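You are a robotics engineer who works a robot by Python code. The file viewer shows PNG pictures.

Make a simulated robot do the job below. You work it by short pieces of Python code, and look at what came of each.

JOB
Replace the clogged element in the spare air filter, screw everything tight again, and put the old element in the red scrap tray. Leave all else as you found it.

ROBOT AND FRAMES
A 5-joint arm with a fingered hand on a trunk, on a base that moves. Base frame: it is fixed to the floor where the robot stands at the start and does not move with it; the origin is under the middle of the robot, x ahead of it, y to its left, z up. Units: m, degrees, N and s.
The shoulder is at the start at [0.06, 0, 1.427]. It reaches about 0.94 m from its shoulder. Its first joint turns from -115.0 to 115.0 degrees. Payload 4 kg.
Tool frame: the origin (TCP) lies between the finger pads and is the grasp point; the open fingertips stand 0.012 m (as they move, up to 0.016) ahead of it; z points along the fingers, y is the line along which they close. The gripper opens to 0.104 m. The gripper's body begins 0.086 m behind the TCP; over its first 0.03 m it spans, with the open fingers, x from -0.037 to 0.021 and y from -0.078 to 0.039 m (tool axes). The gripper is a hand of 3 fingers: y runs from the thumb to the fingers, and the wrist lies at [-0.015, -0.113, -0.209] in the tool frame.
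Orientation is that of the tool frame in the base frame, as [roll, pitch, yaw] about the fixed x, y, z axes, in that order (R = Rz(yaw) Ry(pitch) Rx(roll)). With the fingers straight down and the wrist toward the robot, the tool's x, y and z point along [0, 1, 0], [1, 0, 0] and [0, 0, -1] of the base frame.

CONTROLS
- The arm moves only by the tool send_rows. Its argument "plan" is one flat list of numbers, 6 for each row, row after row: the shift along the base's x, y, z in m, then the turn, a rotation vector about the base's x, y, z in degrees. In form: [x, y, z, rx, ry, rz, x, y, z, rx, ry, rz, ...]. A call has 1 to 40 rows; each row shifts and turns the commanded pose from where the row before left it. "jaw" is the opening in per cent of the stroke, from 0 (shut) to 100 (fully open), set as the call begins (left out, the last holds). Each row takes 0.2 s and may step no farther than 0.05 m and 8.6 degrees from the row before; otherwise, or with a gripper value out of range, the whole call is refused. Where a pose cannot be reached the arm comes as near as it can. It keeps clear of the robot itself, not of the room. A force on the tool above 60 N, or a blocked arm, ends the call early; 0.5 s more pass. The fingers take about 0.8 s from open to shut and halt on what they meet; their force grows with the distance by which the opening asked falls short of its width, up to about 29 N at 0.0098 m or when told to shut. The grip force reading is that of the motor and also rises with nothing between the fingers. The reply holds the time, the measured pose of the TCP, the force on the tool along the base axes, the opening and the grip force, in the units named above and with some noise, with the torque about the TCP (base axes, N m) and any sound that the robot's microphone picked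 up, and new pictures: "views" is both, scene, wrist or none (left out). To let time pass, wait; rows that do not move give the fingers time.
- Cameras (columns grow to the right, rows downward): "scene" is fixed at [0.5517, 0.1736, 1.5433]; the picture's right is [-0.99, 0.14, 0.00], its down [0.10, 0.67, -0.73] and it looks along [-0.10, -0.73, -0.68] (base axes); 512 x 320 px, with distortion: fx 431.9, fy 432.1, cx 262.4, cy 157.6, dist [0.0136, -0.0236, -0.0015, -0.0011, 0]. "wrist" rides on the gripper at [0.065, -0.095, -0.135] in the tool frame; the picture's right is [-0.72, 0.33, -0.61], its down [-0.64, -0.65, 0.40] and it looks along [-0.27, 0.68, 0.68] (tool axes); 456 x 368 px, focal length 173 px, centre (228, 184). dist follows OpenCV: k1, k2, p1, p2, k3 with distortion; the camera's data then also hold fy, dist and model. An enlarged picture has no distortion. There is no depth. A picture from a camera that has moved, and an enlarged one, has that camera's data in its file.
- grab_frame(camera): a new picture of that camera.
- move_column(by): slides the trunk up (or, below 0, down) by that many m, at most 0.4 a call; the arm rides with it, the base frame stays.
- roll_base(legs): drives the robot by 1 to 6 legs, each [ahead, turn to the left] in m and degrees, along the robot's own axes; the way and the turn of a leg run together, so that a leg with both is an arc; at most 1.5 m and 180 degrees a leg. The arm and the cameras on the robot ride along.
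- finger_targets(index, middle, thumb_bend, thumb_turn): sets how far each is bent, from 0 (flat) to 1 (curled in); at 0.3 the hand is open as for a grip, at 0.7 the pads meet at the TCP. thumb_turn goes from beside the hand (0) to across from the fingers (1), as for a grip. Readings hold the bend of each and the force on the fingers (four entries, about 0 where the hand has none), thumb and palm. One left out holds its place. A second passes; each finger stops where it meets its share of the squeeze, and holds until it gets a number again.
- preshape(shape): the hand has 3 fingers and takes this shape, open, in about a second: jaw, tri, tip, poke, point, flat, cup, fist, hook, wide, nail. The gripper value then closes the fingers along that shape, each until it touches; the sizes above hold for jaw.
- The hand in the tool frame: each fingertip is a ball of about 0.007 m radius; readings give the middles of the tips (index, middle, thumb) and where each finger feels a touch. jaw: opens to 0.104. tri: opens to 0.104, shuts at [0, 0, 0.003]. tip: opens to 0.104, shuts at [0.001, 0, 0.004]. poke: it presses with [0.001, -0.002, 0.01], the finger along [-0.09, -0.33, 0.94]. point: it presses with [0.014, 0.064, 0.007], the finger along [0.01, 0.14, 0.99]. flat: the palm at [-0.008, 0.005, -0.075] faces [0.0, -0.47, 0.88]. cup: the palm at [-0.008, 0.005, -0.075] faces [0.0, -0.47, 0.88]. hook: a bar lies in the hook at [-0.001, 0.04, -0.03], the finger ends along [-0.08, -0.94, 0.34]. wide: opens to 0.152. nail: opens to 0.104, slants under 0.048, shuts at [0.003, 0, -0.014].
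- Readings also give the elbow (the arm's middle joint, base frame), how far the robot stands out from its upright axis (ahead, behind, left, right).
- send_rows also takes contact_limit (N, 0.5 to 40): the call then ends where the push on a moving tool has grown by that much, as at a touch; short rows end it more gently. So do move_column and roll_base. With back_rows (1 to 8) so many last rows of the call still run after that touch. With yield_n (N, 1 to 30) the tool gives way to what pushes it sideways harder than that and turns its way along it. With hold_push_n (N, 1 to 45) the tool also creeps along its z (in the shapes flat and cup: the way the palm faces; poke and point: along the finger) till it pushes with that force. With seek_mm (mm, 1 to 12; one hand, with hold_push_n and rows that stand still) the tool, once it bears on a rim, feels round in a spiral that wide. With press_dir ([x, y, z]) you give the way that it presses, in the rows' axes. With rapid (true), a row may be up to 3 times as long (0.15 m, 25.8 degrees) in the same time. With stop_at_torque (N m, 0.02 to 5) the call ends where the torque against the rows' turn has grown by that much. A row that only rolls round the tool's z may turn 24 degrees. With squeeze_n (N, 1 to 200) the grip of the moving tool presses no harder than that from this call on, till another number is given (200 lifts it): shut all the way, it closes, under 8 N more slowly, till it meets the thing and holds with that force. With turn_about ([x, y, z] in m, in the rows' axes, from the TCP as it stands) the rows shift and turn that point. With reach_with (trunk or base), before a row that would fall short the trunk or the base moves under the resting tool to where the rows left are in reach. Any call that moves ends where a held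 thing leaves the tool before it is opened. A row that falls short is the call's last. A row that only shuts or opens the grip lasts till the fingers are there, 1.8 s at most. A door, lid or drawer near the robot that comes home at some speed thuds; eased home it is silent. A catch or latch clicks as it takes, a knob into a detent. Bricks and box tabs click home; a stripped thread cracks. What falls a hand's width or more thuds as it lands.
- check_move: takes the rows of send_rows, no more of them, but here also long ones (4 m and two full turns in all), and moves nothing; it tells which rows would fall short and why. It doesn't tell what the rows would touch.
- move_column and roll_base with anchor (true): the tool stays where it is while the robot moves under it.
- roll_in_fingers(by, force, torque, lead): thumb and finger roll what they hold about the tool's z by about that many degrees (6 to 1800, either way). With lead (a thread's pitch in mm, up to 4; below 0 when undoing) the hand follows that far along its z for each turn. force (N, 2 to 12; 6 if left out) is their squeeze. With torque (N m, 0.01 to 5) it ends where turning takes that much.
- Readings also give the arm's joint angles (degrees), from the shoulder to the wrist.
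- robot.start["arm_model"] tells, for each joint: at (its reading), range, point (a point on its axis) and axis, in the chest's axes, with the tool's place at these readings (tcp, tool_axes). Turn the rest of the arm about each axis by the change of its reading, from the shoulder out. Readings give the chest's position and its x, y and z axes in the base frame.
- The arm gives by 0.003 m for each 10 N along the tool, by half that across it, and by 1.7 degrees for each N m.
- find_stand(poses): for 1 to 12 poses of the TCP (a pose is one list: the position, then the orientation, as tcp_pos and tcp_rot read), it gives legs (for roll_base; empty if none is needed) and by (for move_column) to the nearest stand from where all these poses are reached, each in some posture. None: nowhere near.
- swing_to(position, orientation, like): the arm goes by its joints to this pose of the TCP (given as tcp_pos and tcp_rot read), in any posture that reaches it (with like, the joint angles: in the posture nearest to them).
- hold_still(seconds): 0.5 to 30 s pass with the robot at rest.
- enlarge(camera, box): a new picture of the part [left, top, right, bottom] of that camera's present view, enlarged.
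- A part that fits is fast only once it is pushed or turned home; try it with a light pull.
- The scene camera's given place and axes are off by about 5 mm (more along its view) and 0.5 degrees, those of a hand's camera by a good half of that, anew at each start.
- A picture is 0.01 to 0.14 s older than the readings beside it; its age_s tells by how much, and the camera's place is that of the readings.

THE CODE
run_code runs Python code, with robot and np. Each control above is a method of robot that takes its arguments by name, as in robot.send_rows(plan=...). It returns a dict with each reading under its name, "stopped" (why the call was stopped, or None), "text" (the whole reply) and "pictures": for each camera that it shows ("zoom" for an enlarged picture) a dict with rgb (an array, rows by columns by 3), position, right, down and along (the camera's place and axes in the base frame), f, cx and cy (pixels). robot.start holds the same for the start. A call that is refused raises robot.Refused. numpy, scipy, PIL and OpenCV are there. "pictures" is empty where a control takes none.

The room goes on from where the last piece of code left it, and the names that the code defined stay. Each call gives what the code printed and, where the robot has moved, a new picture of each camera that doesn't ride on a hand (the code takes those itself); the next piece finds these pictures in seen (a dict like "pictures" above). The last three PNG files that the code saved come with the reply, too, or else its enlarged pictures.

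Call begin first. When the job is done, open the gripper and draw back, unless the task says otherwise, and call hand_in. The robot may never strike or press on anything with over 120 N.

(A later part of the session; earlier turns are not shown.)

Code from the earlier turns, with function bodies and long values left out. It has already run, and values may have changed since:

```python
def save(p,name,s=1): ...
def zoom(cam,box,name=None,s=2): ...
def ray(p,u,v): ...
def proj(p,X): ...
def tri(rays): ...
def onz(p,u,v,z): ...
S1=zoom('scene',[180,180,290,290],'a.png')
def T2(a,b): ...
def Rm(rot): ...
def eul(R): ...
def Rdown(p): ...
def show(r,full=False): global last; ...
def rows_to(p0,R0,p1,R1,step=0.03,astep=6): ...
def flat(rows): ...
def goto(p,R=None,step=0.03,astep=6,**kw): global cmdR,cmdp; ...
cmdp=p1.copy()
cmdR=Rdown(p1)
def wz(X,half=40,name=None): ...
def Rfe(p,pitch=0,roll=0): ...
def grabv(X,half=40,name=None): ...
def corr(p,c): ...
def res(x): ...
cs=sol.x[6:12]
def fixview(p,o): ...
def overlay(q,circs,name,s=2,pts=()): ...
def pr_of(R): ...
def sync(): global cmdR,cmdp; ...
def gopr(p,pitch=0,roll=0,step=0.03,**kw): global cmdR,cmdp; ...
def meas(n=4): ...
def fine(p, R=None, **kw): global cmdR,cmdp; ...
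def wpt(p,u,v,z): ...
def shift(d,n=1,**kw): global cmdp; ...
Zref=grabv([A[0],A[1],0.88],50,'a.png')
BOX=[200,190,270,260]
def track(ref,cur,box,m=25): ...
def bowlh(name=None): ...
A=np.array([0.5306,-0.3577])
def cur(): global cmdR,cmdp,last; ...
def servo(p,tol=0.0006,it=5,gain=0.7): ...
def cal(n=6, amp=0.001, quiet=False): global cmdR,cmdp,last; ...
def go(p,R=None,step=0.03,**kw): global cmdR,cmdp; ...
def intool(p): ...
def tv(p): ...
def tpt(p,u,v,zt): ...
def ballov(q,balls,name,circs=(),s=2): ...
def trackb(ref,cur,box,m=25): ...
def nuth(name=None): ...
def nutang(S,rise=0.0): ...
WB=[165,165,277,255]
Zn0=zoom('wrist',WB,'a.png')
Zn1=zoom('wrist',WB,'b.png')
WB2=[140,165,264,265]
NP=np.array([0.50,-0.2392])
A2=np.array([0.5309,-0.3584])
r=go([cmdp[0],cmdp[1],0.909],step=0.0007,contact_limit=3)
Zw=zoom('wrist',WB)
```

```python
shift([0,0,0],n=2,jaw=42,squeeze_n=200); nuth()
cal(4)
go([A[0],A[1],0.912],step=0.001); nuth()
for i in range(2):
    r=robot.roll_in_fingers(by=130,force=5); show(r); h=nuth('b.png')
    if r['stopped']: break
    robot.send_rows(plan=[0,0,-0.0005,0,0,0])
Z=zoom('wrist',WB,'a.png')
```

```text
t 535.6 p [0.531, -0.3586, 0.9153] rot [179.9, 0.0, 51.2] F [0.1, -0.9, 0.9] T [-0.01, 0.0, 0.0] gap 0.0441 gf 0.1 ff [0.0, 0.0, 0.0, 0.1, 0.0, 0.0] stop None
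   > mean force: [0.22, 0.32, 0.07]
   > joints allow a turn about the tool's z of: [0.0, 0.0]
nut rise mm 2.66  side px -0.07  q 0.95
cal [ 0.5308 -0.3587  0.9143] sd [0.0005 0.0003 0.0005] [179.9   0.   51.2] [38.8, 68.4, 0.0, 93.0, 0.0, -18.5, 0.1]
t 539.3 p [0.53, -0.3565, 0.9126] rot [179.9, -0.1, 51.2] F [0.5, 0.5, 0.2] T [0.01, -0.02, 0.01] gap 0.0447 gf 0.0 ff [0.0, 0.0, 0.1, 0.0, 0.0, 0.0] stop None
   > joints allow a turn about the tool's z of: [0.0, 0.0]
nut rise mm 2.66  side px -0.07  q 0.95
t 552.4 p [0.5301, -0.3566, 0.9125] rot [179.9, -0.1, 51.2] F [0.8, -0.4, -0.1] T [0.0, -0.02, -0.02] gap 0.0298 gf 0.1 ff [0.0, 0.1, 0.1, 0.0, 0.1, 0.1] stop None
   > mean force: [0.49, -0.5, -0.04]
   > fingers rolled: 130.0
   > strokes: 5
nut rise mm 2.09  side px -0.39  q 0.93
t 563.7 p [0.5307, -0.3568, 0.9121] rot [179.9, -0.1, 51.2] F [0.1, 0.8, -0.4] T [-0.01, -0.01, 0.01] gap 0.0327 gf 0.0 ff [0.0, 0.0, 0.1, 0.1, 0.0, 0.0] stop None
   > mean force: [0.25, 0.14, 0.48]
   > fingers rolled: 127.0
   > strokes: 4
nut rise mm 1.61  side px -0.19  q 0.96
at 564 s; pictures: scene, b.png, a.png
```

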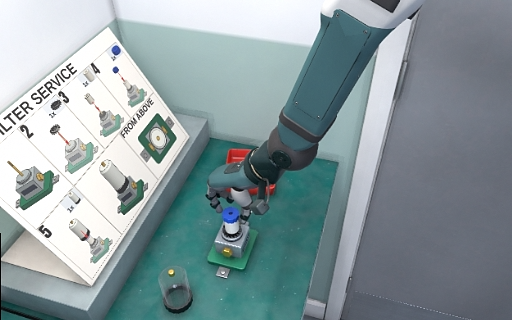

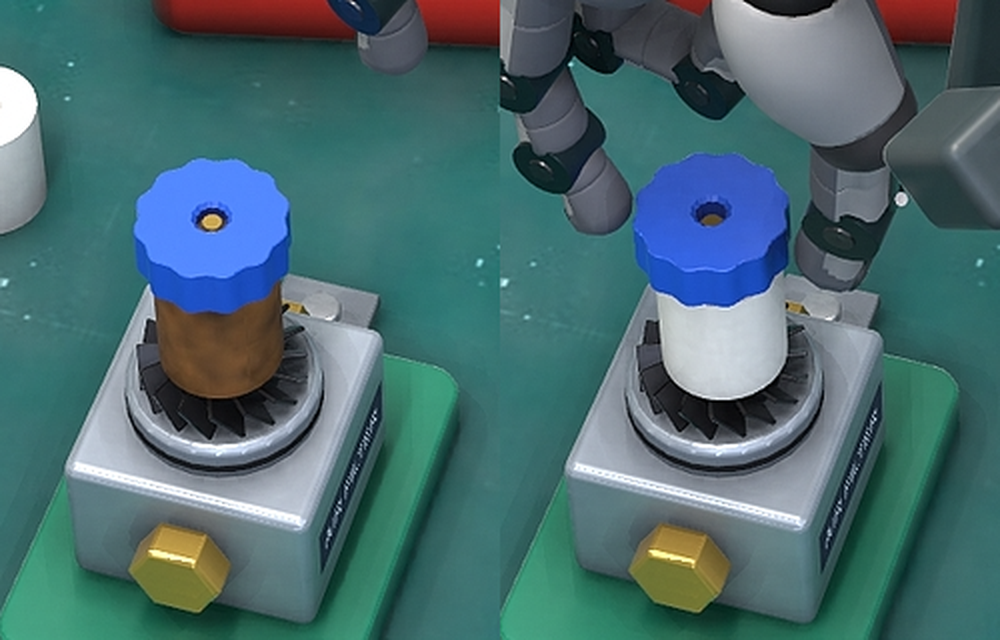

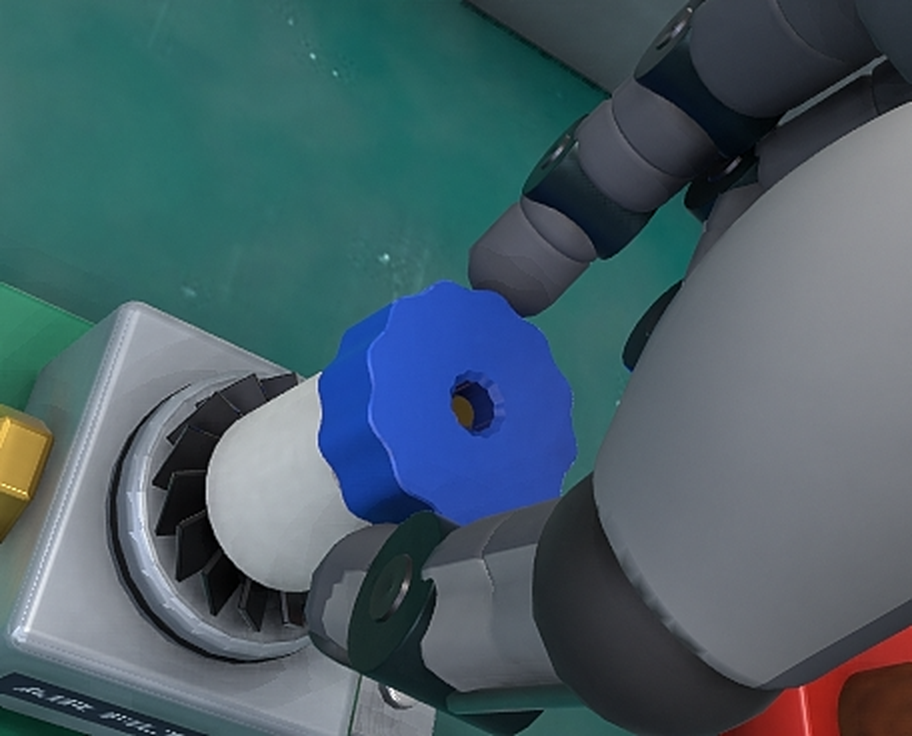

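```python
robot.send_rows(plan=[0,-0.0003,-0.0008,0,0,0])
for i in range(5):
    r=robot.roll_in_fingers(by=130,force=5); show(r); h=nuth('b.png'); print('ang',nutang(zoom('scene',BOX),max(h,0)/1000))
    if r['stopped'] or h<0.0: break
    robot.send_rows(plan=[0,0,-0.0004,0,0,0])
Z=zoom('wrist',WB,'a.png')
```

```text
t 577.2 p [0.5302, -0.3574, 0.9107] rot [179.9, -0.1, 51.2] F [0.6, -0.2, 0.2] T [0.03, 0.02, -0.02] gap 0.0245 gf 0.0 ff [0.1, 0.0, 0.1, 0.0, 0.1, 0.0] stop None
   > mean force: [-0.39, 0.3, 0.25]
   > fingers rolled: 132.0
   > strokes: 5
nut rise mm 0.97  side px -0.52  q 0.92
ang (29.5, 0.14)
t 590.5 p [0.5302, -0.3574, 0.9104] rot [179.9, -0.1, 51.2] F [0.6, 0.3, -0.6] T [0.01, 0.0, 0.03] gap 0.03 gf 0.0 ff [0.1, 0.0, 0.1, 0.1, 0.0, 0.0] stop None
   > mean force: [-0.4, -0.07, 0.22]
   > fingers rolled: 131.0
   > strokes: 5
nut rise mm 0.48  side px -0.45  q 0.92
ang (25.6, 0.15)
t 603.8 p [0.5302, -0.3574, 0.9104] rot [179.9, -0.1, 51.2] F [-0.4, 0.1, -0.3] T [-0.02, 0.03, 0.01] gap 0.0314 gf 0.0 ff [0.1, 0.1, 0.0, 0.0, 0.0, 0.1] stop None
   > mean force: [-0.46, -0.07, 0.42]
   > fingers rolled: 130.0
   > strokes: 5
nut rise mm 0.08  side px -0.24  q 0.93
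ang (22.5, 0.15)
t 615.2 p [0.5299, -0.3583, 0.9095] rot [179.9, -0.1, 51.2] F [0.3, 0.2, 0.5] T [0.01, -0.02, 0.0] gap 0.034 gf 0.1 ff [0.0, 0.0, 0.0, 0.0, 0.1, 0.0] stop it turns too hard, or the strokes slip, at about 0.15 N m
   > mean force: [-1.06, 0.07, 0.1]
   > fingers rolled: 117.0
   > strokes: 4
   > stopped: it turns too hard, or the strokes slip, at about 0.15 N m
nut rise mm -0.16  side px 0.11  q 0.92
ang (16.6, 0.19)
at 615 s; pictures: scene, b.png, a.png
```

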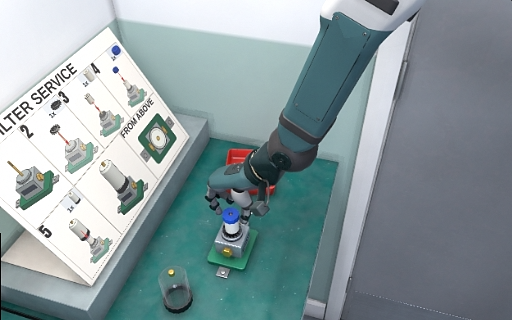

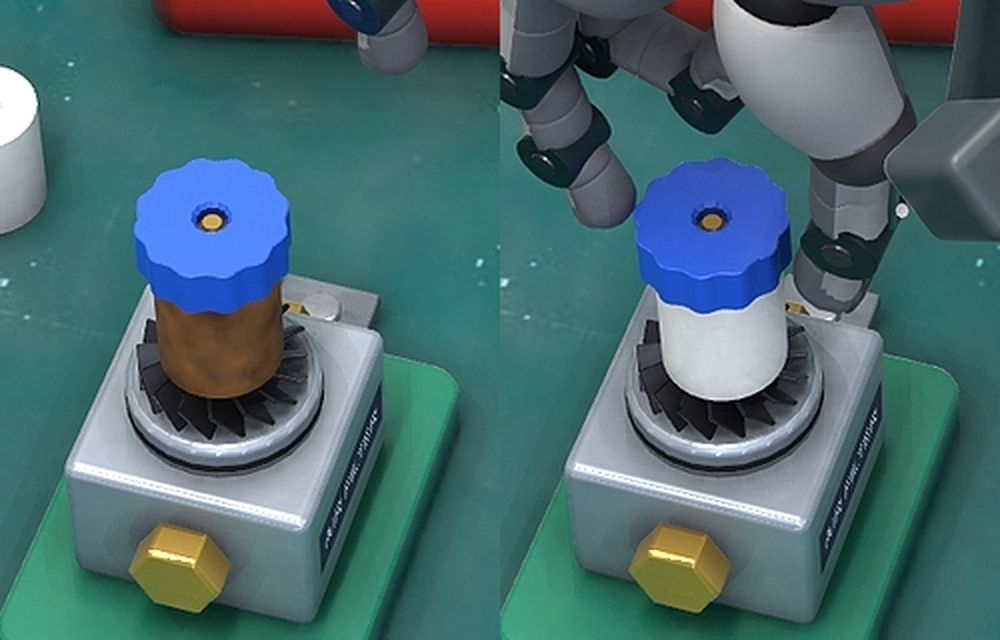

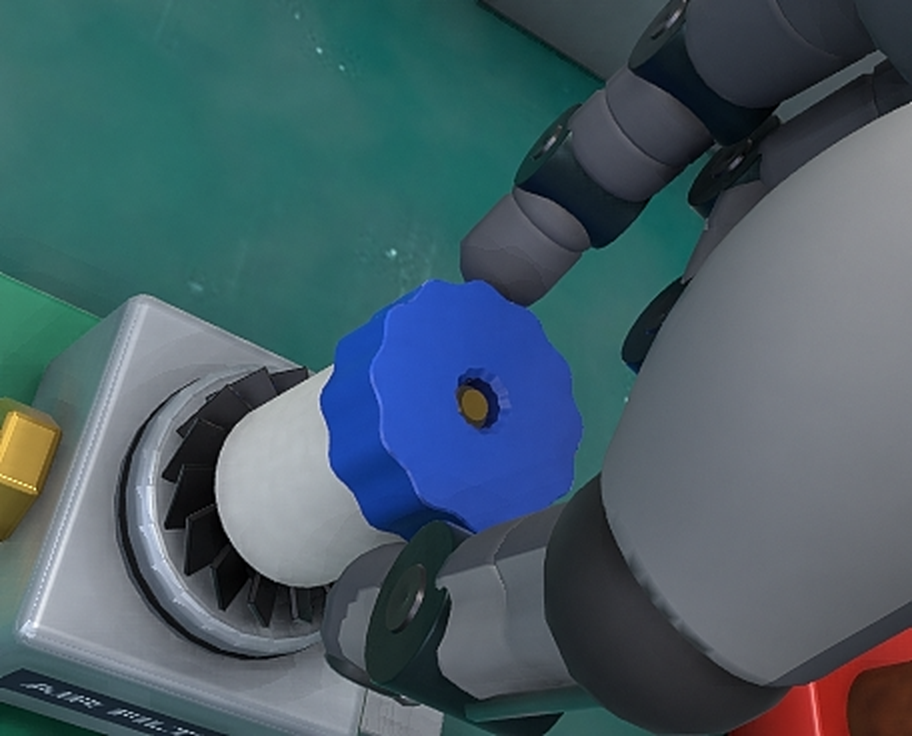

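```python
for f in (8,10):
    r=robot.roll_in_fingers(by=40,force=f); show(r); h=nuth('b.png'); print('ang',nutang(zoom('scene',BOX)))
```

```text
t 622.4 p [0.5305, -0.3565, 0.9093] rot [179.8, -0.1, 51.2] F [-0.1, 0.3, 0.0] T [0.01, 0.0, 0.03] gap 0.0353 gf 0.0 ff [0.1, 0.0, 0.1, 0.0, 0.0, 0.1] stop it turns too hard, or the strokes slip, at about 0.20 N m
   > mean force: [-1.41, 0.55, 0.04]
   > fingers rolled: 27.0
   > strokes: 2
   > stopped: it turns too hard, or the strokes slip, at about 0.20 N m
nut rise mm -0.16  side px -0.52  q 0.95
ang (0.3, 0.15)
t 629.3 p [0.5303, -0.3568, 0.9093] rot [179.9, -0.1, 51.2] F [0.1, 0.9, -0.2] T [0.0, 0.01, 0.03] gap 0.0372 gf 0.1 ff [0.0, 0.0, 0.0, 0.0, 0.0, 0.1] stop it turns too hard, or the strokes slip, at about 0.30 N m
   > mean force: [-0.77, 0.18, 0.18]
   > fingers rolled: 27.0
   > strokes: 2
   > stopped: it turns too hard, or the strokes slip, at about 0.30 N m
nut rise mm -0.16  side px -0.02  q 0.94
ang (14.3, 0.19)
at 629 s; pictures: scene, b.png
```

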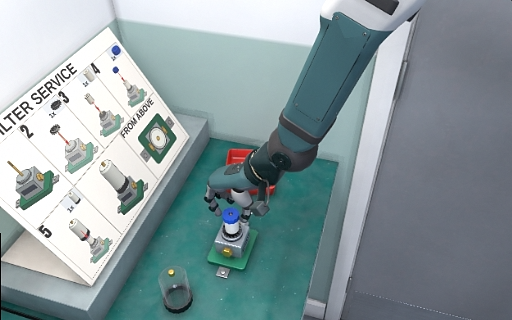

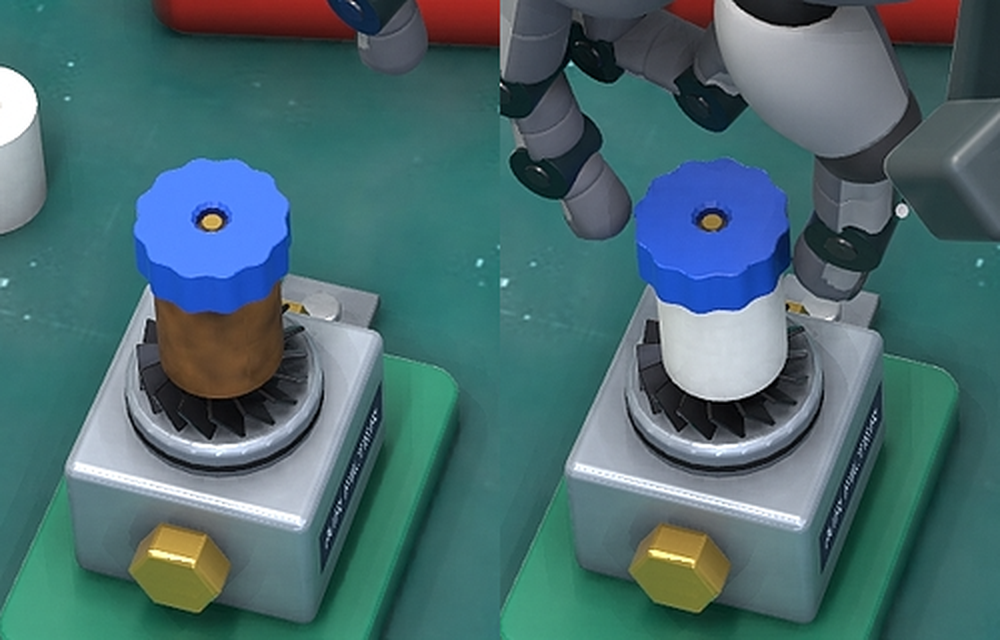

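```python
from scipy.optimize import brentq
def pose_roll(c,rho,off=(0,-0.0012,0.0035)):
    p=np.array(c,float)
    for k in range(3):
        pit=brentq(lambda t:Rfe(p,t,rho)[2,1],-40,40); R=Rfe(p,pit,rho); p=np.array(c)-R@np.array(off)
    return p,R
def yaw_y(R): return np.degrees(np.arctan2(R[1,1],R[0,1]))
shift([0,0,0],n=2,jaw=44,squeeze_n=200); cal(6)
Cn=np.array([0.5299,-0.3573,0.9055])
for rho in (-5,-10,-14):
    p,R=pose_roll(Cn,rho); go(p,R)
r=shift([0,0,0],n=3,jaw=0,squeeze_n=16)
def tq(n=4):
    T=[];F=[]
    for i in range(n):
        h=robot.hold_still(seconds=0.5);T.append(h['wrist_torque']);F.append(h['wrist_force'])
    return np.mean(T,0),np.mean(F,0),h
def nutang2():
    return nutang(zoom('scene',BOX))
T,F,h=tq(); print('start',T,F,nutang2())
for rho in np.arange(-12,15,2):
    p,R=pose_roll(Cn,rho)
    r=robot.send_rows(plan=flat(rows_to(cmdp,cmdR,p,R,0.01,1))); cmdp,cmdR=p,R
    T,F,h=tq(3); print(rho,round(yaw_y(R),1),T,F,nutang2(),h['finger forces'],r['stopped'],[l for l in r['text'].split('\n') if 'sound' in l or 'reach' in l])
    if abs(T[2])>0.27 or r['stopped']: break
zoom('scene',BOX,'b.png')
```

```text
t 630.1 p [0.5303, -0.3567, 0.9093] rot [179.9, -0.1, 51.2] F [-0.1, 0.0, -0.1] T [0.0, -0.02, 0.03] gap 0.0448 gf 0.1 ff [0.1, 0.0, 0.0, 0.0, 0.0, 0.1] stop None
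   > mean force: [-0.33, 0.05, -0.22]
   > joints allow a turn about the tool's z of: [0.0, 0.0]
cal [ 0.5305 -0.3574  0.9089] sd [0.0004 0.0008 0.0006] [179.8833  -0.0833  51.2   ] [38.7, 69.2, 0.0, 92.5, 0.0, -18.9, 0.1]
t 635.0 p [0.5316, -0.3571, 0.9095] rot [-179.9, 3.0, 55.4] F [-0.4, -1.0, -0.5] T [-0.02, 0.02, -0.01] gap 0.0448 gf 0.1 ff [0.0, 0.1, 0.0, 0.1, 0.1, 0.0] stop None
   > joints allow a turn about the tool's z of: [0.0, 0.0]
t 635.6 p [0.5314, -0.3571, 0.9095] rot [-180.0, 6.2, 60.0] F [-0.5, -0.9, 0.3] T [-0.05, 0.02, 0.02] gap 0.0448 gf 0.0 ff [0.0, 0.1, 0.0, 0.0, 0.0, 0.0] stop None
   > joints allow a turn about the tool's z of: [0.0, 0.0]
t 636.3 p [0.5313, -0.3568, 0.9097] rot [-179.9, 8.5, 63.1] F [-0.2, 0.1, 0.0] T [0.02, -0.01, 0.01] gap 0.0448 gf 0.0 ff [0.0, 0.0, 0.1, 0.0, 0.0, 0.0] stop None
   > joints allow a turn about the tool's z of: [0.0, 0.0]
t 638.2 p [0.5303, -0.3568, 0.9091] rot [-179.9, 8.3, 63.2] F [-1.4, 0.2, 0.5] T [-0.01, 0.02, -0.06] gap 0.0283 gf 15.9 ff [12.9, 0.1, 0.0, 0.0, 14.1, 0.0] stop None
   > mean force: [-0.65, 0.26, 0.04]
   > touch: [[0.0011, 0.0162, 0.0039], -, [-0.0003, -0.0169, 0.0029]]
   > joints allow a turn about the tool's z of: [0.0, 0.0]
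start [ 0.0025 -0.0025 -0.035 ] [-1.525  0.325 -0.175] (14.8, 0.2)
-12 -28.3 [ 0.0033  0.0133 -0.0033] [-0.6333  0.6    -0.0333] (14.8, 0.2) [13.5, 0.0, 0.1, 0.0, 14.2, 0.1] None []
-10 -30.0 [-0.03   -0.0133 -0.0033] [-0.6  0.8 -0.8] (14.6, 0.2) [13.9, 0.0, 0.0, 0.0, 15.2, 0.0] None []
-8 -31.7 [-0.0167  0.      0.09  ] [-1.6667  0.9333 -2.5   ] (14.2, 0.2) [12.9, 0.0, 0.0, 0.0, 14.8, 0.0] None []
-6 -33.5 [-0.01    0.      0.1067] [-4.2667 -1.4667  0.4667] (14.4, 0.22) [13.2, 0.0, 0.0, 0.1, 16.0, 0.0] None []
-4 -35.2 [-0.0067 -0.0033  0.1633] [-2.9667 -1.1333  0.5667] (14.1, 0.21) [13.2, 0.1, 0.0, 0.0, 15.3, 0.1] None []
-2 -36.9 [-0.0133  0.0167  0.21  ] [-5.0333 -1.9333  0.1333] (14.0, 0.22) [12.9, 0.1, 0.1, 0.0, 16.5, 0.1] None []
0 -38.7 [-0.01    0.0067  0.23  ] [-2.3667 -2.2333  0.1667] (13.8, 0.22) [14.2, 0.0, 0.0, 0.0, 15.7, 0.1] None []
2 -40.4 [0.0033 0.0133 0.28  ] [-3.     -0.9333 -0.2   ] (12.9, 0.19) [13.9, 0.0, 0.0, 0.0, 15.8, 0.0] None []
at 660 s; pictures: scene, b.png
```

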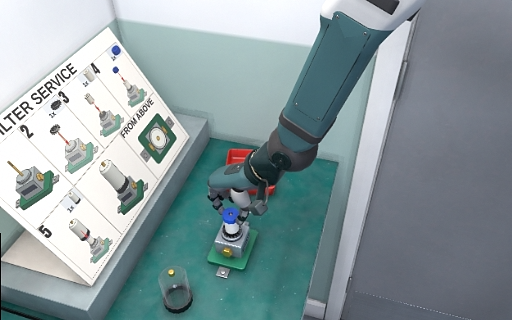

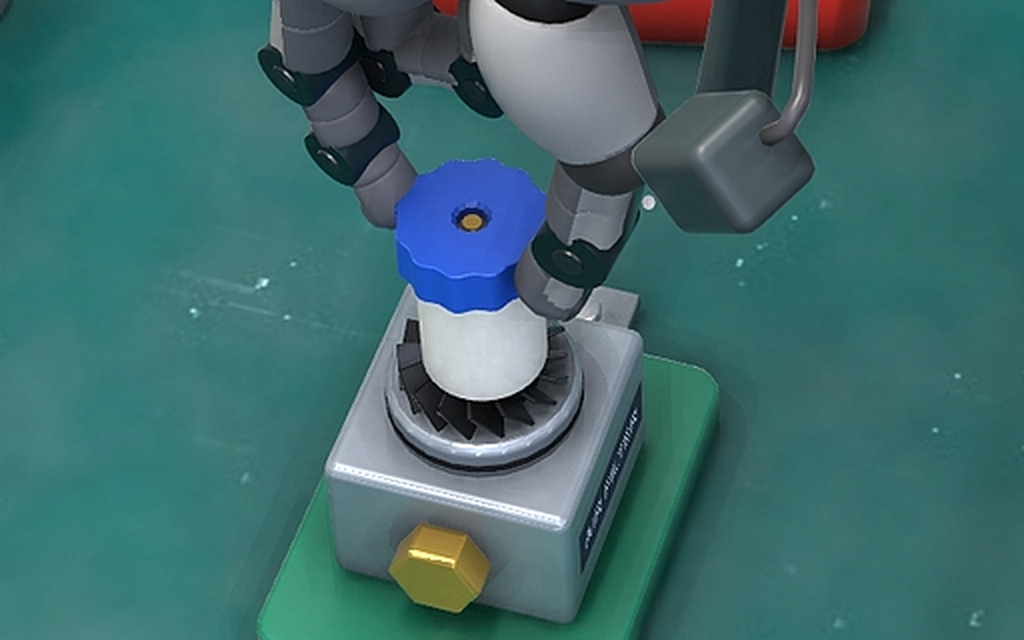

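```python
for rho in np.arange(4,17,2):
    p,R=pose_roll(Cn,rho)
    r=robot.send_rows(plan=flat(rows_to(cmdp,cmdR,p,R,0.01,1))); cmdp,cmdR=p,R
    T,F,h=tq(3); a=nutang2(); print(rho,round(yaw_y(R),1),T,F,a,h['finger forces'],r['stopped'],[l for l in r['text'].split('\n') if 'sound' in l or 'reach' in l])
    if abs(T[2])>0.34 or r['stopped'] or a[0]<7.8: break
shift([0,0,0],n=3,jaw=46,squeeze_n=200)
print(nutang2())
go([A[0],A[1],0.915],step=0.002)
go([A[0],A[1],0.96],step=0.008)
nuth('b.png'); print(nutang2())
```

```text
4 -42.1 [0.     0.0167 0.2967] [-4.8667 -0.0667  0.2667] (12.4, 0.21) [13.5, 0.0, 0.1, 0.1, 17.2, 0.0] None []
6 -43.8 [-0.0033 -0.0067  0.0367] [2.3667 4.9    0.6   ] (13.6, 0.25) [13.7, 0.1, 0.0, 0.0, 15.5, 0.0] None []
8 -45.5 [ 0.0067 -0.0033 -0.04  ] [ 4.3333  6.8667 -0.1667] (14.2, 0.27) [13.0, 0.0, 0.0, 0.1, 16.1, 0.0] None []
10 -47.3 [ 0.0333  0.0067 -0.0633] [5.5667 8.0333 0.3333] (13.9, 0.26) [13.6, 0.0, 0.0, 0.1, 16.3, 0.1] None []
12 -49.0 [ 0.0633  0.0067 -0.0433] [ 4.7667  9.1    -0.1   ] (13.8, 0.26) [13.0, 0.1, 0.1, 0.0, 17.0, 0.0] None []
14 -50.7 [0.0267 0.0067 0.02  ] [6.6667 9.0667 0.2333] (13.6, 0.23) [14.3, 0.0, 0.0, 0.0, 16.5, 0.0] None []
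16 -52.4 [0.02   0.0333 0.06  ] [ 3.1     7.7333 -0.1333] (14.0, 0.25) [12.8, 0.1, 0.0, 0.0, 15.5, 0.0] None []
t 679.2 p [0.5337, -0.3562, 0.9094] rot [179.9, -10.1, 37.6] F [0.0, -0.1, -0.6] T [0.02, -0.01, 0.01] gap 0.0477 gf 0.1 ff [0.0, 0.1, 0.1, 0.0, 0.0, 0.0] stop None
   > mean force: [0.09, 0.94, -0.08]
   > joints allow a turn about the tool's z of: [0.0, 0.0]
(13.3, 0.22)
t 680.3 p [0.5319, -0.3564, 0.9145] rot [180.0, -0.2, 51.3] F [-0.2, 0.1, 0.2] T [0.0, -0.03, 0.03] gap 0.0477 gf 0.1 ff [0.0, 0.0, 0.0, 0.0, 0.0, 0.0] stop None
   > joints allow a turn about the tool's z of: [0.0, 0.0]
t 681.9 p [0.5325, -0.3567, 0.9604] rot [-180.0, -0.1, 51.1] F [1.0, -0.6, 0.9] T [-0.01, -0.02, 0.01] gap 0.0477 gf 0.1 ff [0.0, 0.0, 0.0, 0.0, 0.0, 0.1] stop None
   > joints allow a turn about the tool's z of: [0.0, 0.0]
nut rise mm -0.16  side px 0.23  q 0.96
(13.1, 0.23)
at 682 s; pictures: scene, b.png
```

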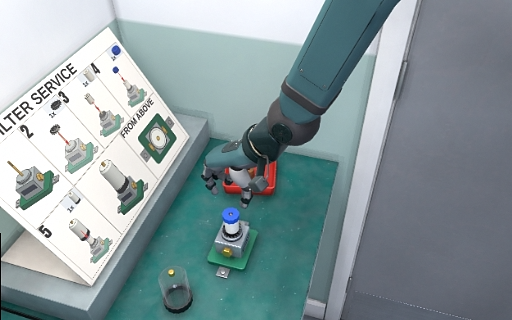

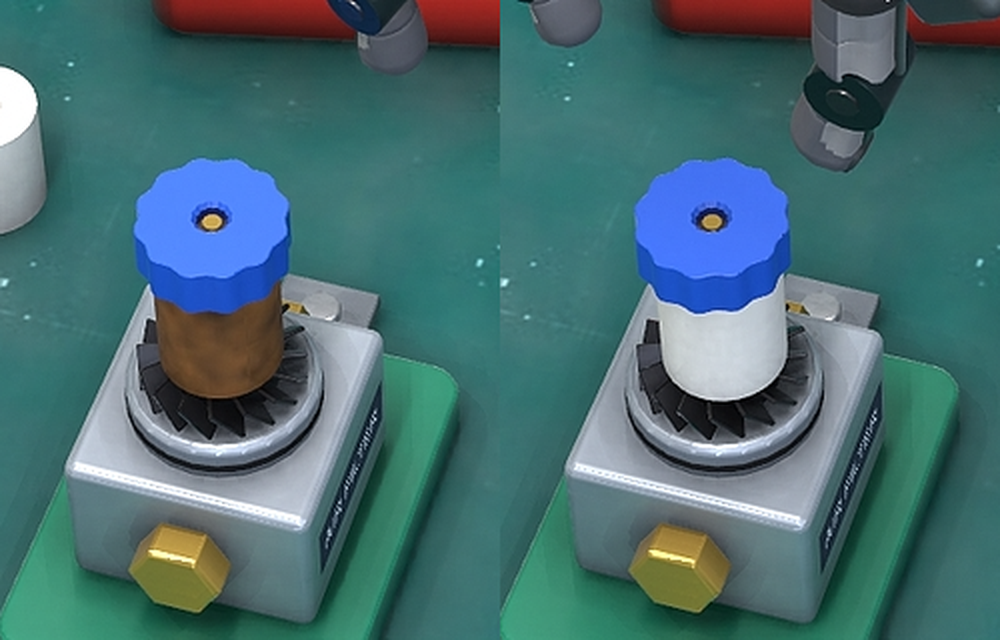

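```python
cal(6)
go([A[0],A[1],0.93],step=0.008); go([A[0],A[1],0.9095],step=0.002,contact_limit=3)
r=robot.roll_in_fingers(by=40,force=11); show(r); nuth(); print(nutang2())
shift([0,0,0],n=2,jaw=46,squeeze_n=200)
go([A[0],A[1],0.96],step=0.008)
nuth('b.png'); print(nutang2())
```

```text
cal [ 0.5317 -0.3569  0.9603] sd [0.0005 0.0006 0.0006] [-179.9667   -0.1      51.1   ] [38.6, 61.4, 0.0, 97.6, 0.0, -15.9, 0.4]
t 687.4 p [0.5301, -0.3585, 0.9298] rot [-180.0, 0.1, 51.4] F [0.9, 0.2, -0.2] T [0.02, -0.01, 0.01] gap 0.0477 gf 0.1 ff [0.0, 0.1, 0.0, 0.1, 0.0, 0.1] stop None
   > joints allow a turn about the tool's z of: [0.0, 0.0]
t 690.2 p [0.5306, -0.3572, 0.9078] rot [-180.0, 0.1, 51.4] F [0.3, 0.7, 0.2] T [-0.01, 0.01, 0.0] gap 0.0477 gf 0.0 ff [0.1, 0.0, 0.0, 0.0, 0.0, 0.1] stop None
   > joints allow a turn about the tool's z of: [0.0, 0.0]
t 697.5 p [0.5311, -0.3575, 0.908] rot [-180.0, 0.1, 51.4] F [-0.2, 0.2, 0.2] T [0.02, 0.0, -0.01] gap 0.0386 gf 0.1 ff [0.0, 0.0, 0.1, 0.0, 0.0, 0.1] stop it turns too hard, or the strokes slip, at about 0.27 N m
   > mean force: [0.09, -0.02, 0.05]
   > fingers rolled: 26.0
   > strokes: 2
   > stopped: it turns too hard, or the strokes slip, at about 0.27 N m
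nut rise mm -0.16  side px -0.02  q 0.93
(12.7, 0.21)
t 698.2 p [0.5311, -0.3575, 0.9079] rot [-180.0, 0.1, 51.4] F [-1.0, -0.4, 0.2] T [0.0, 0.0, 0.01] gap 0.0477 gf 0.0 ff [0.0, 0.0, 0.0, 0.1, 0.0, 0.0] stop None
   > mean force: [0.19, 0.07, 0.12]
   > joints allow a turn about the tool's z of: [0.0, 0.0]
t 700.2 p [0.5299, -0.3567, 0.9607] rot [-180.0, 0.1, 51.4] F [0.0, -0.1, 0.4] T [0.0, 0.03, 0.03] gap 0.048 gf 0.0 ff [0.1, 0.1, 0.1, 0.0, 0.1, 0.1] stop None
   > joints allow a turn about the tool's z of: [0.0, 0.0]
nut rise mm -0.16  side px 0.11  q 0.97
(12.8, 0.23)
at 700 s; pictures: scene, b.png
```

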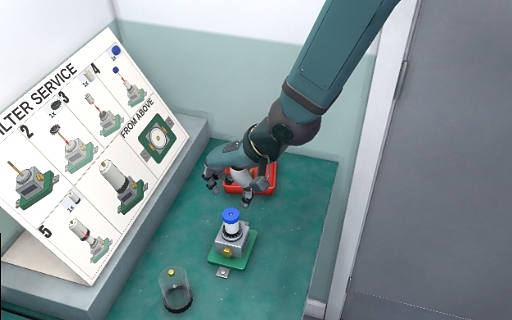

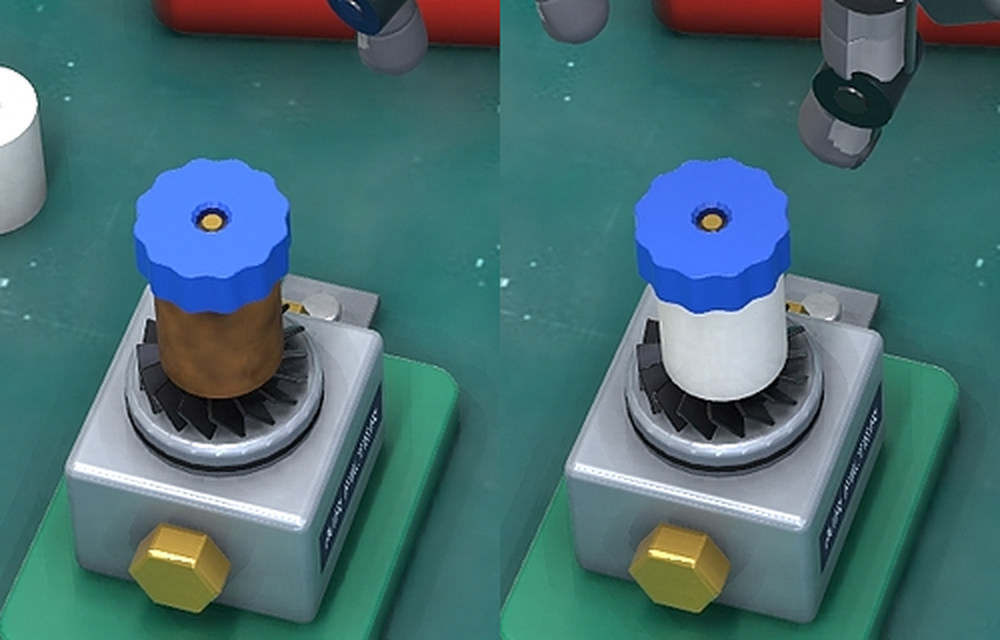

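```python
def zon(q,u,v,xy):
    o,d=ray(q,u/2,v/2); t=((np.array(xy)-o[:2])@d[:2])/(d[:2]@d[:2]); return o+t*d
Stmp=zoom('scene',[180,140,300,260]); print('drain when lifted (tcp 1.0114)',zon(corr(Stmp,cs),441,152,A))
print('drain at start',zon(corr(S1,cs),480,122,A))
print('drain in tool Zref',zon(tv(Zref),718,212,[0,0]))
B=np.array([0.6448,-0.255])
go([A[0],A[1],0.97]); go([B[0],B[1],0.97],step=0.015,jaw=68)
go([B[0],B[1],0.925],step=0.008); cal(4)
Zb=zoom('wrist',WB2,'a.png'); Sb2=zoom('scene',[130,245,230,320],'b.png')
```

```text
drain when lifted (tcp 1.0114) [ 0.5319 -0.3577  1.0267]
drain at start [ 0.5312 -0.3577  0.9434]
drain in tool Zref [ 0.0008  0.0005 -0.0245]
t 700.9 p [0.5299, -0.3576, 0.9688] rot [-180.0, 0.1, 51.4] F [0.9, -0.2, 0.2] T [0.0, -0.01, -0.01] gap 0.048 gf 0.1 ff [0.1, 0.1, 0.0, 0.1, 0.0, 0.0] stop None
   > joints allow a turn about the tool's z of: [0.0, 0.0]
t 703.6 p [0.6443, -0.2564, 0.9687] rot [-180.0, 0.1, 65.1] F [-0.4, -0.1, -0.4] T [0.0, 0.0, 0.04] gap 0.068 gf 0.0 ff [0.0, 0.0, 0.0, 0.1, 0.0, 0.1] stop None
   > joints allow a turn about the tool's z of: [0.0, 0.0]
t 705.3 p [0.6466, -0.2543, 0.9235] rot [-180.0, 0.0, 65.2] F [0.7, 0.2, -0.9] T [-0.02, 0.03, 0.03] gap 0.068 gf 0.1 ff [0.0, 0.0, 0.0, 0.0, 0.0, 0.1] stop None
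   > joints allow a turn about the tool's z of: [0.0, 0.0]
cal [ 0.6451 -0.2543  0.924 ] sd [0.0006 0.0002 0.0005] [180.    0.   65.2] [24.9, 70.6, 0.0, 83.0, 0.0, -10.6, -0.1]
at 708 s; pictures: scene, a.png, b.png
```

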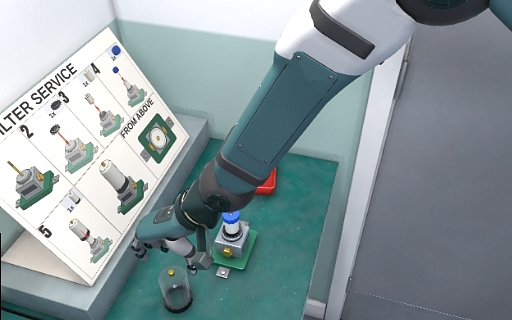

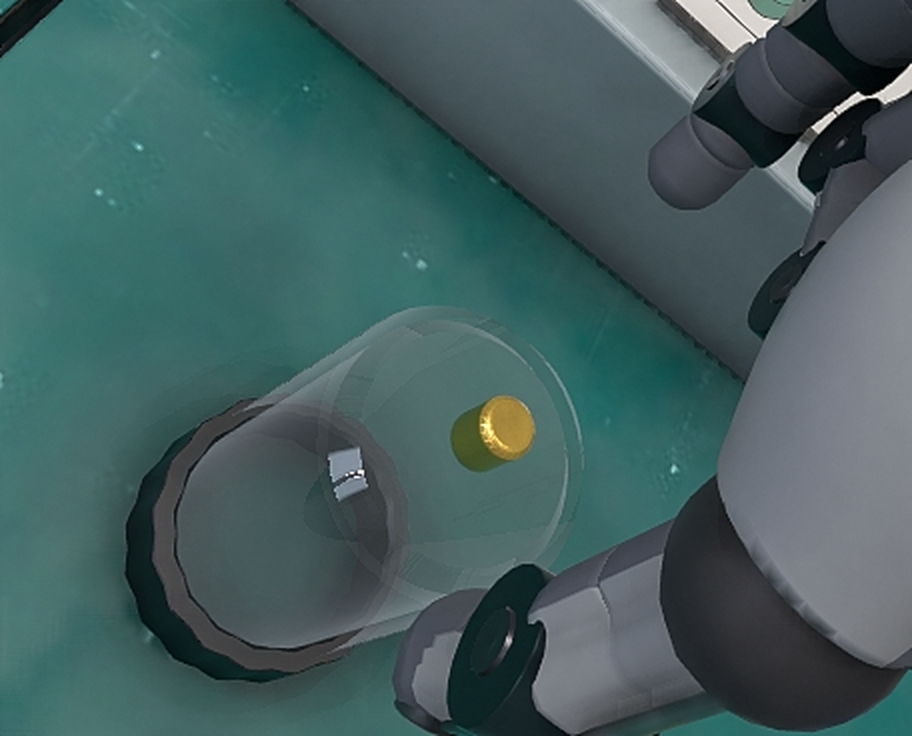

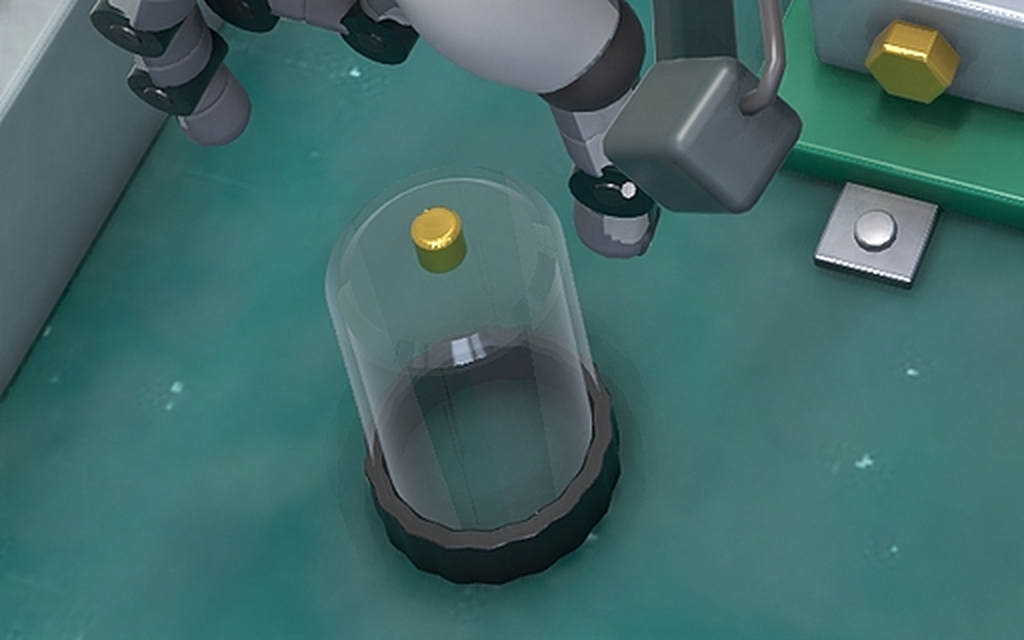

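```python
for zt in (0.026,0.028,0.030): print(zt,tpt(Zb,509,427,zt), cmdp+cmdR@tpt(Zb,509,427,zt))
for z in (0.892,0.894,0.896): print(z,onz(corr(Sb2,cs),436/2,227/2,z))
B=(cmdp+cmdR@tpt(Zb,509,427,0.028))[:2]; print(B)
r=go([B[0],B[1],0.874],step=0.004,contact_limit=2); cal(4)
Zb=zoom('wrist',WB2,'a.png'); Sb2=zoom('scene',[130,245,230,320],'b.png')
```

```text
0.026 [-0.0001 -0.0017  0.026 ] [ 0.6435 -0.2537  0.898 ]
0.028 [-0.0009 -0.0006  0.028 ] [ 0.6442 -0.2549  0.896 ]
0.03 [-0.0017  0.0006  0.03  ] [ 0.6449 -0.2561  0.894 ]
0.892 [ 0.6428 -0.2553  0.892 ]
0.894 [ 0.6425 -0.254   0.894 ]
0.896 [ 0.6422 -0.2527  0.896 ]
[ 0.6442 -0.2549]
t 711.1 p [0.6448, -0.2546, 0.8754] rot [-180.0, 0.1, 65.1] F [0.5, -0.3, -0.8] T [-0.01, 0.0, -0.01] gap 0.068 gf 0.0 ff [0.0, 0.0, 0.0, 0.0, 0.0, 0.0] stop None
   > joints allow a turn about the tool's z of: [0.0, 0.0]
cal [ 0.6434 -0.2546  0.8748] sd [0.0002 0.0006 0.0002] [180.    0.1  65.1] [25.0, 78.3, 0.0, 76.8, 0.0, -12.1, -0.1]
at 714 s; pictures: scene, a.png, b.png
```

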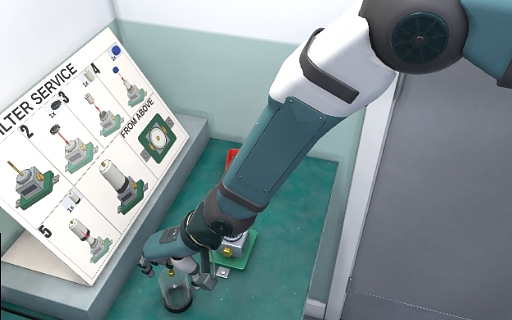

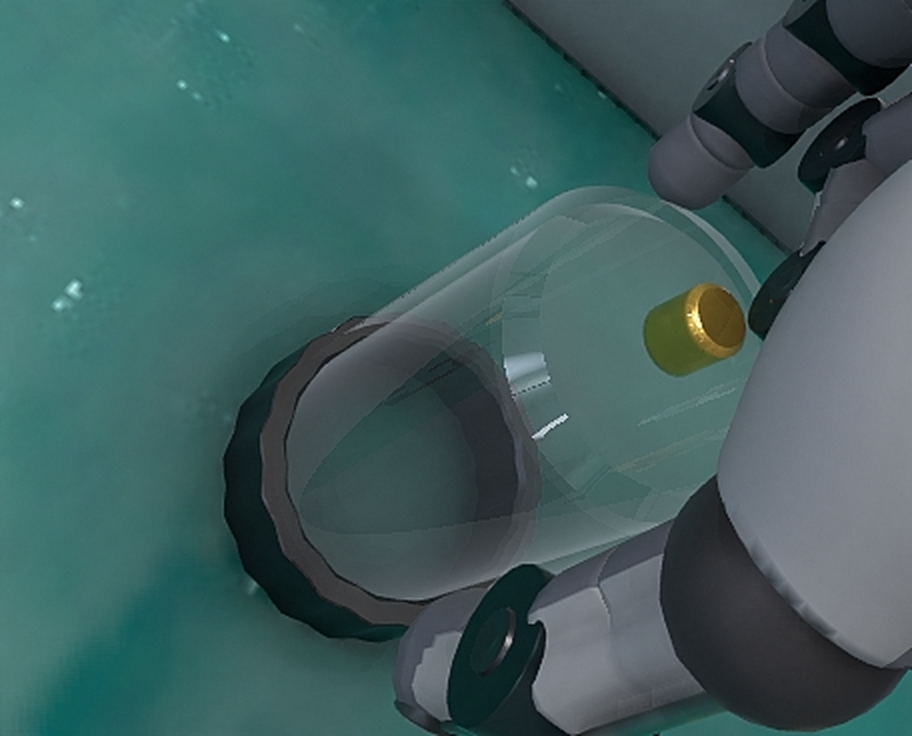

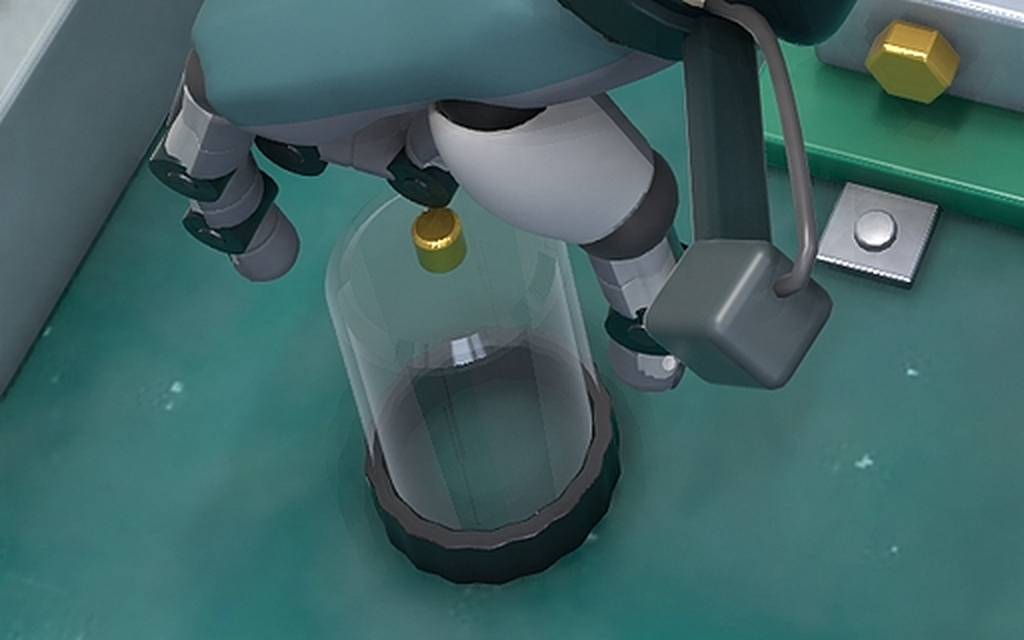

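```python
d=tpt(Zb,720,318,-0.0215); print(d)
go(cmdp+cmdR[:,1]*np.clip(d[1]+0.0012,-0.002,0.002)+cmdR[:,0]*np.clip(d[0],-0.001,0.001)-[0,0,0.001])
shift([0,0,0],n=2,jaw=54)
r=shift([0,0,0],n=3,jaw=0,squeeze_n=7); print(r['fingertips'])
Z0=zoom('wrist',WB2,'a.png')
go(cmdp+[0,0,0.012],step=0.003)
Z1=zoom('wrist',WB2,'b.png')
robot.hold_still(seconds=3)
Z2=zoom('wrist',WB2,'c.png')
DW=(320,138,376,192)
print(track(Z0,Z1,DW),track(Z0,Z2,DW))
```

```text
[ 0.0002  0.0005 -0.0215]
t 714.7 p [0.6462, -0.2557, 0.8731] rot [-180.0, 0.1, 65.1] F [-0.6, -0.1, 0.1] T [0.01, -0.02, 0.0] gap 0.068 gf 0.1 ff [0.0, 0.0, 0.1, 0.0, 0.0, 0.0] stop None
   > joints allow a turn about the tool's z of: [0.0, 0.0]
t 715.8 p [0.6461, -0.2557, 0.8731] rot [-180.0, 0.1, 65.1] F [0.4, -0.8, 1.1] T [-0.02, 0.04, 0.03] gap 0.0558 gf 0.0 ff [0.0, 0.0, 0.0, 0.1, 0.0, 0.1] stop None
   > mean force: [0.01, 0.18, -0.07]
   > joints allow a turn about the tool's z of: [0.0, 0.0]
t 717.5 p [0.6461, -0.2557, 0.8732] rot [-180.0, 0.1, 65.1] F [0.1, -0.3, -0.1] T [-0.02, -0.04, -0.02] gap 0.0433 gf 6.6 ff [6.0, 0.0, 0.1, 0.1, 6.2, 0.1] stop None
   > mean force: [-0.32, 0.1, 0.2]
   > touch: [[-0.0001, 0.0229, 0.0038], -, [0.0, -0.0246, 0.0024]]
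   > joints allow a turn about the tool's z of: [0.0, 0.0]
[[0.0004, 0.0283, 0.0044], [-0.0082, -0.0024, -0.0545], [0.0, -0.0306, 0.0025]]
t 718.8 p [0.6462, -0.256, 0.8862] rot [179.9, 0.1, 65.1] F [0.8, 0.6, -0.7] T [0.01, 0.0, -0.01] gap 0.0433 gf 7.1 ff [6.1, 0.1, 0.1, 0.1, 6.2, 0.0] stop None
   > touch: [[-0.001, 0.0236, 0.0039], -, [0.0, -0.024, 0.0032]]
   > joints allow a turn about the tool's z of: [0.0, 0.0]
(0.125, -0.125, 0.9977849125862122) (0.125, 0.0, 0.9969298839569092)
at 722 s; pictures: scene, a.png, b.png, c.png
```

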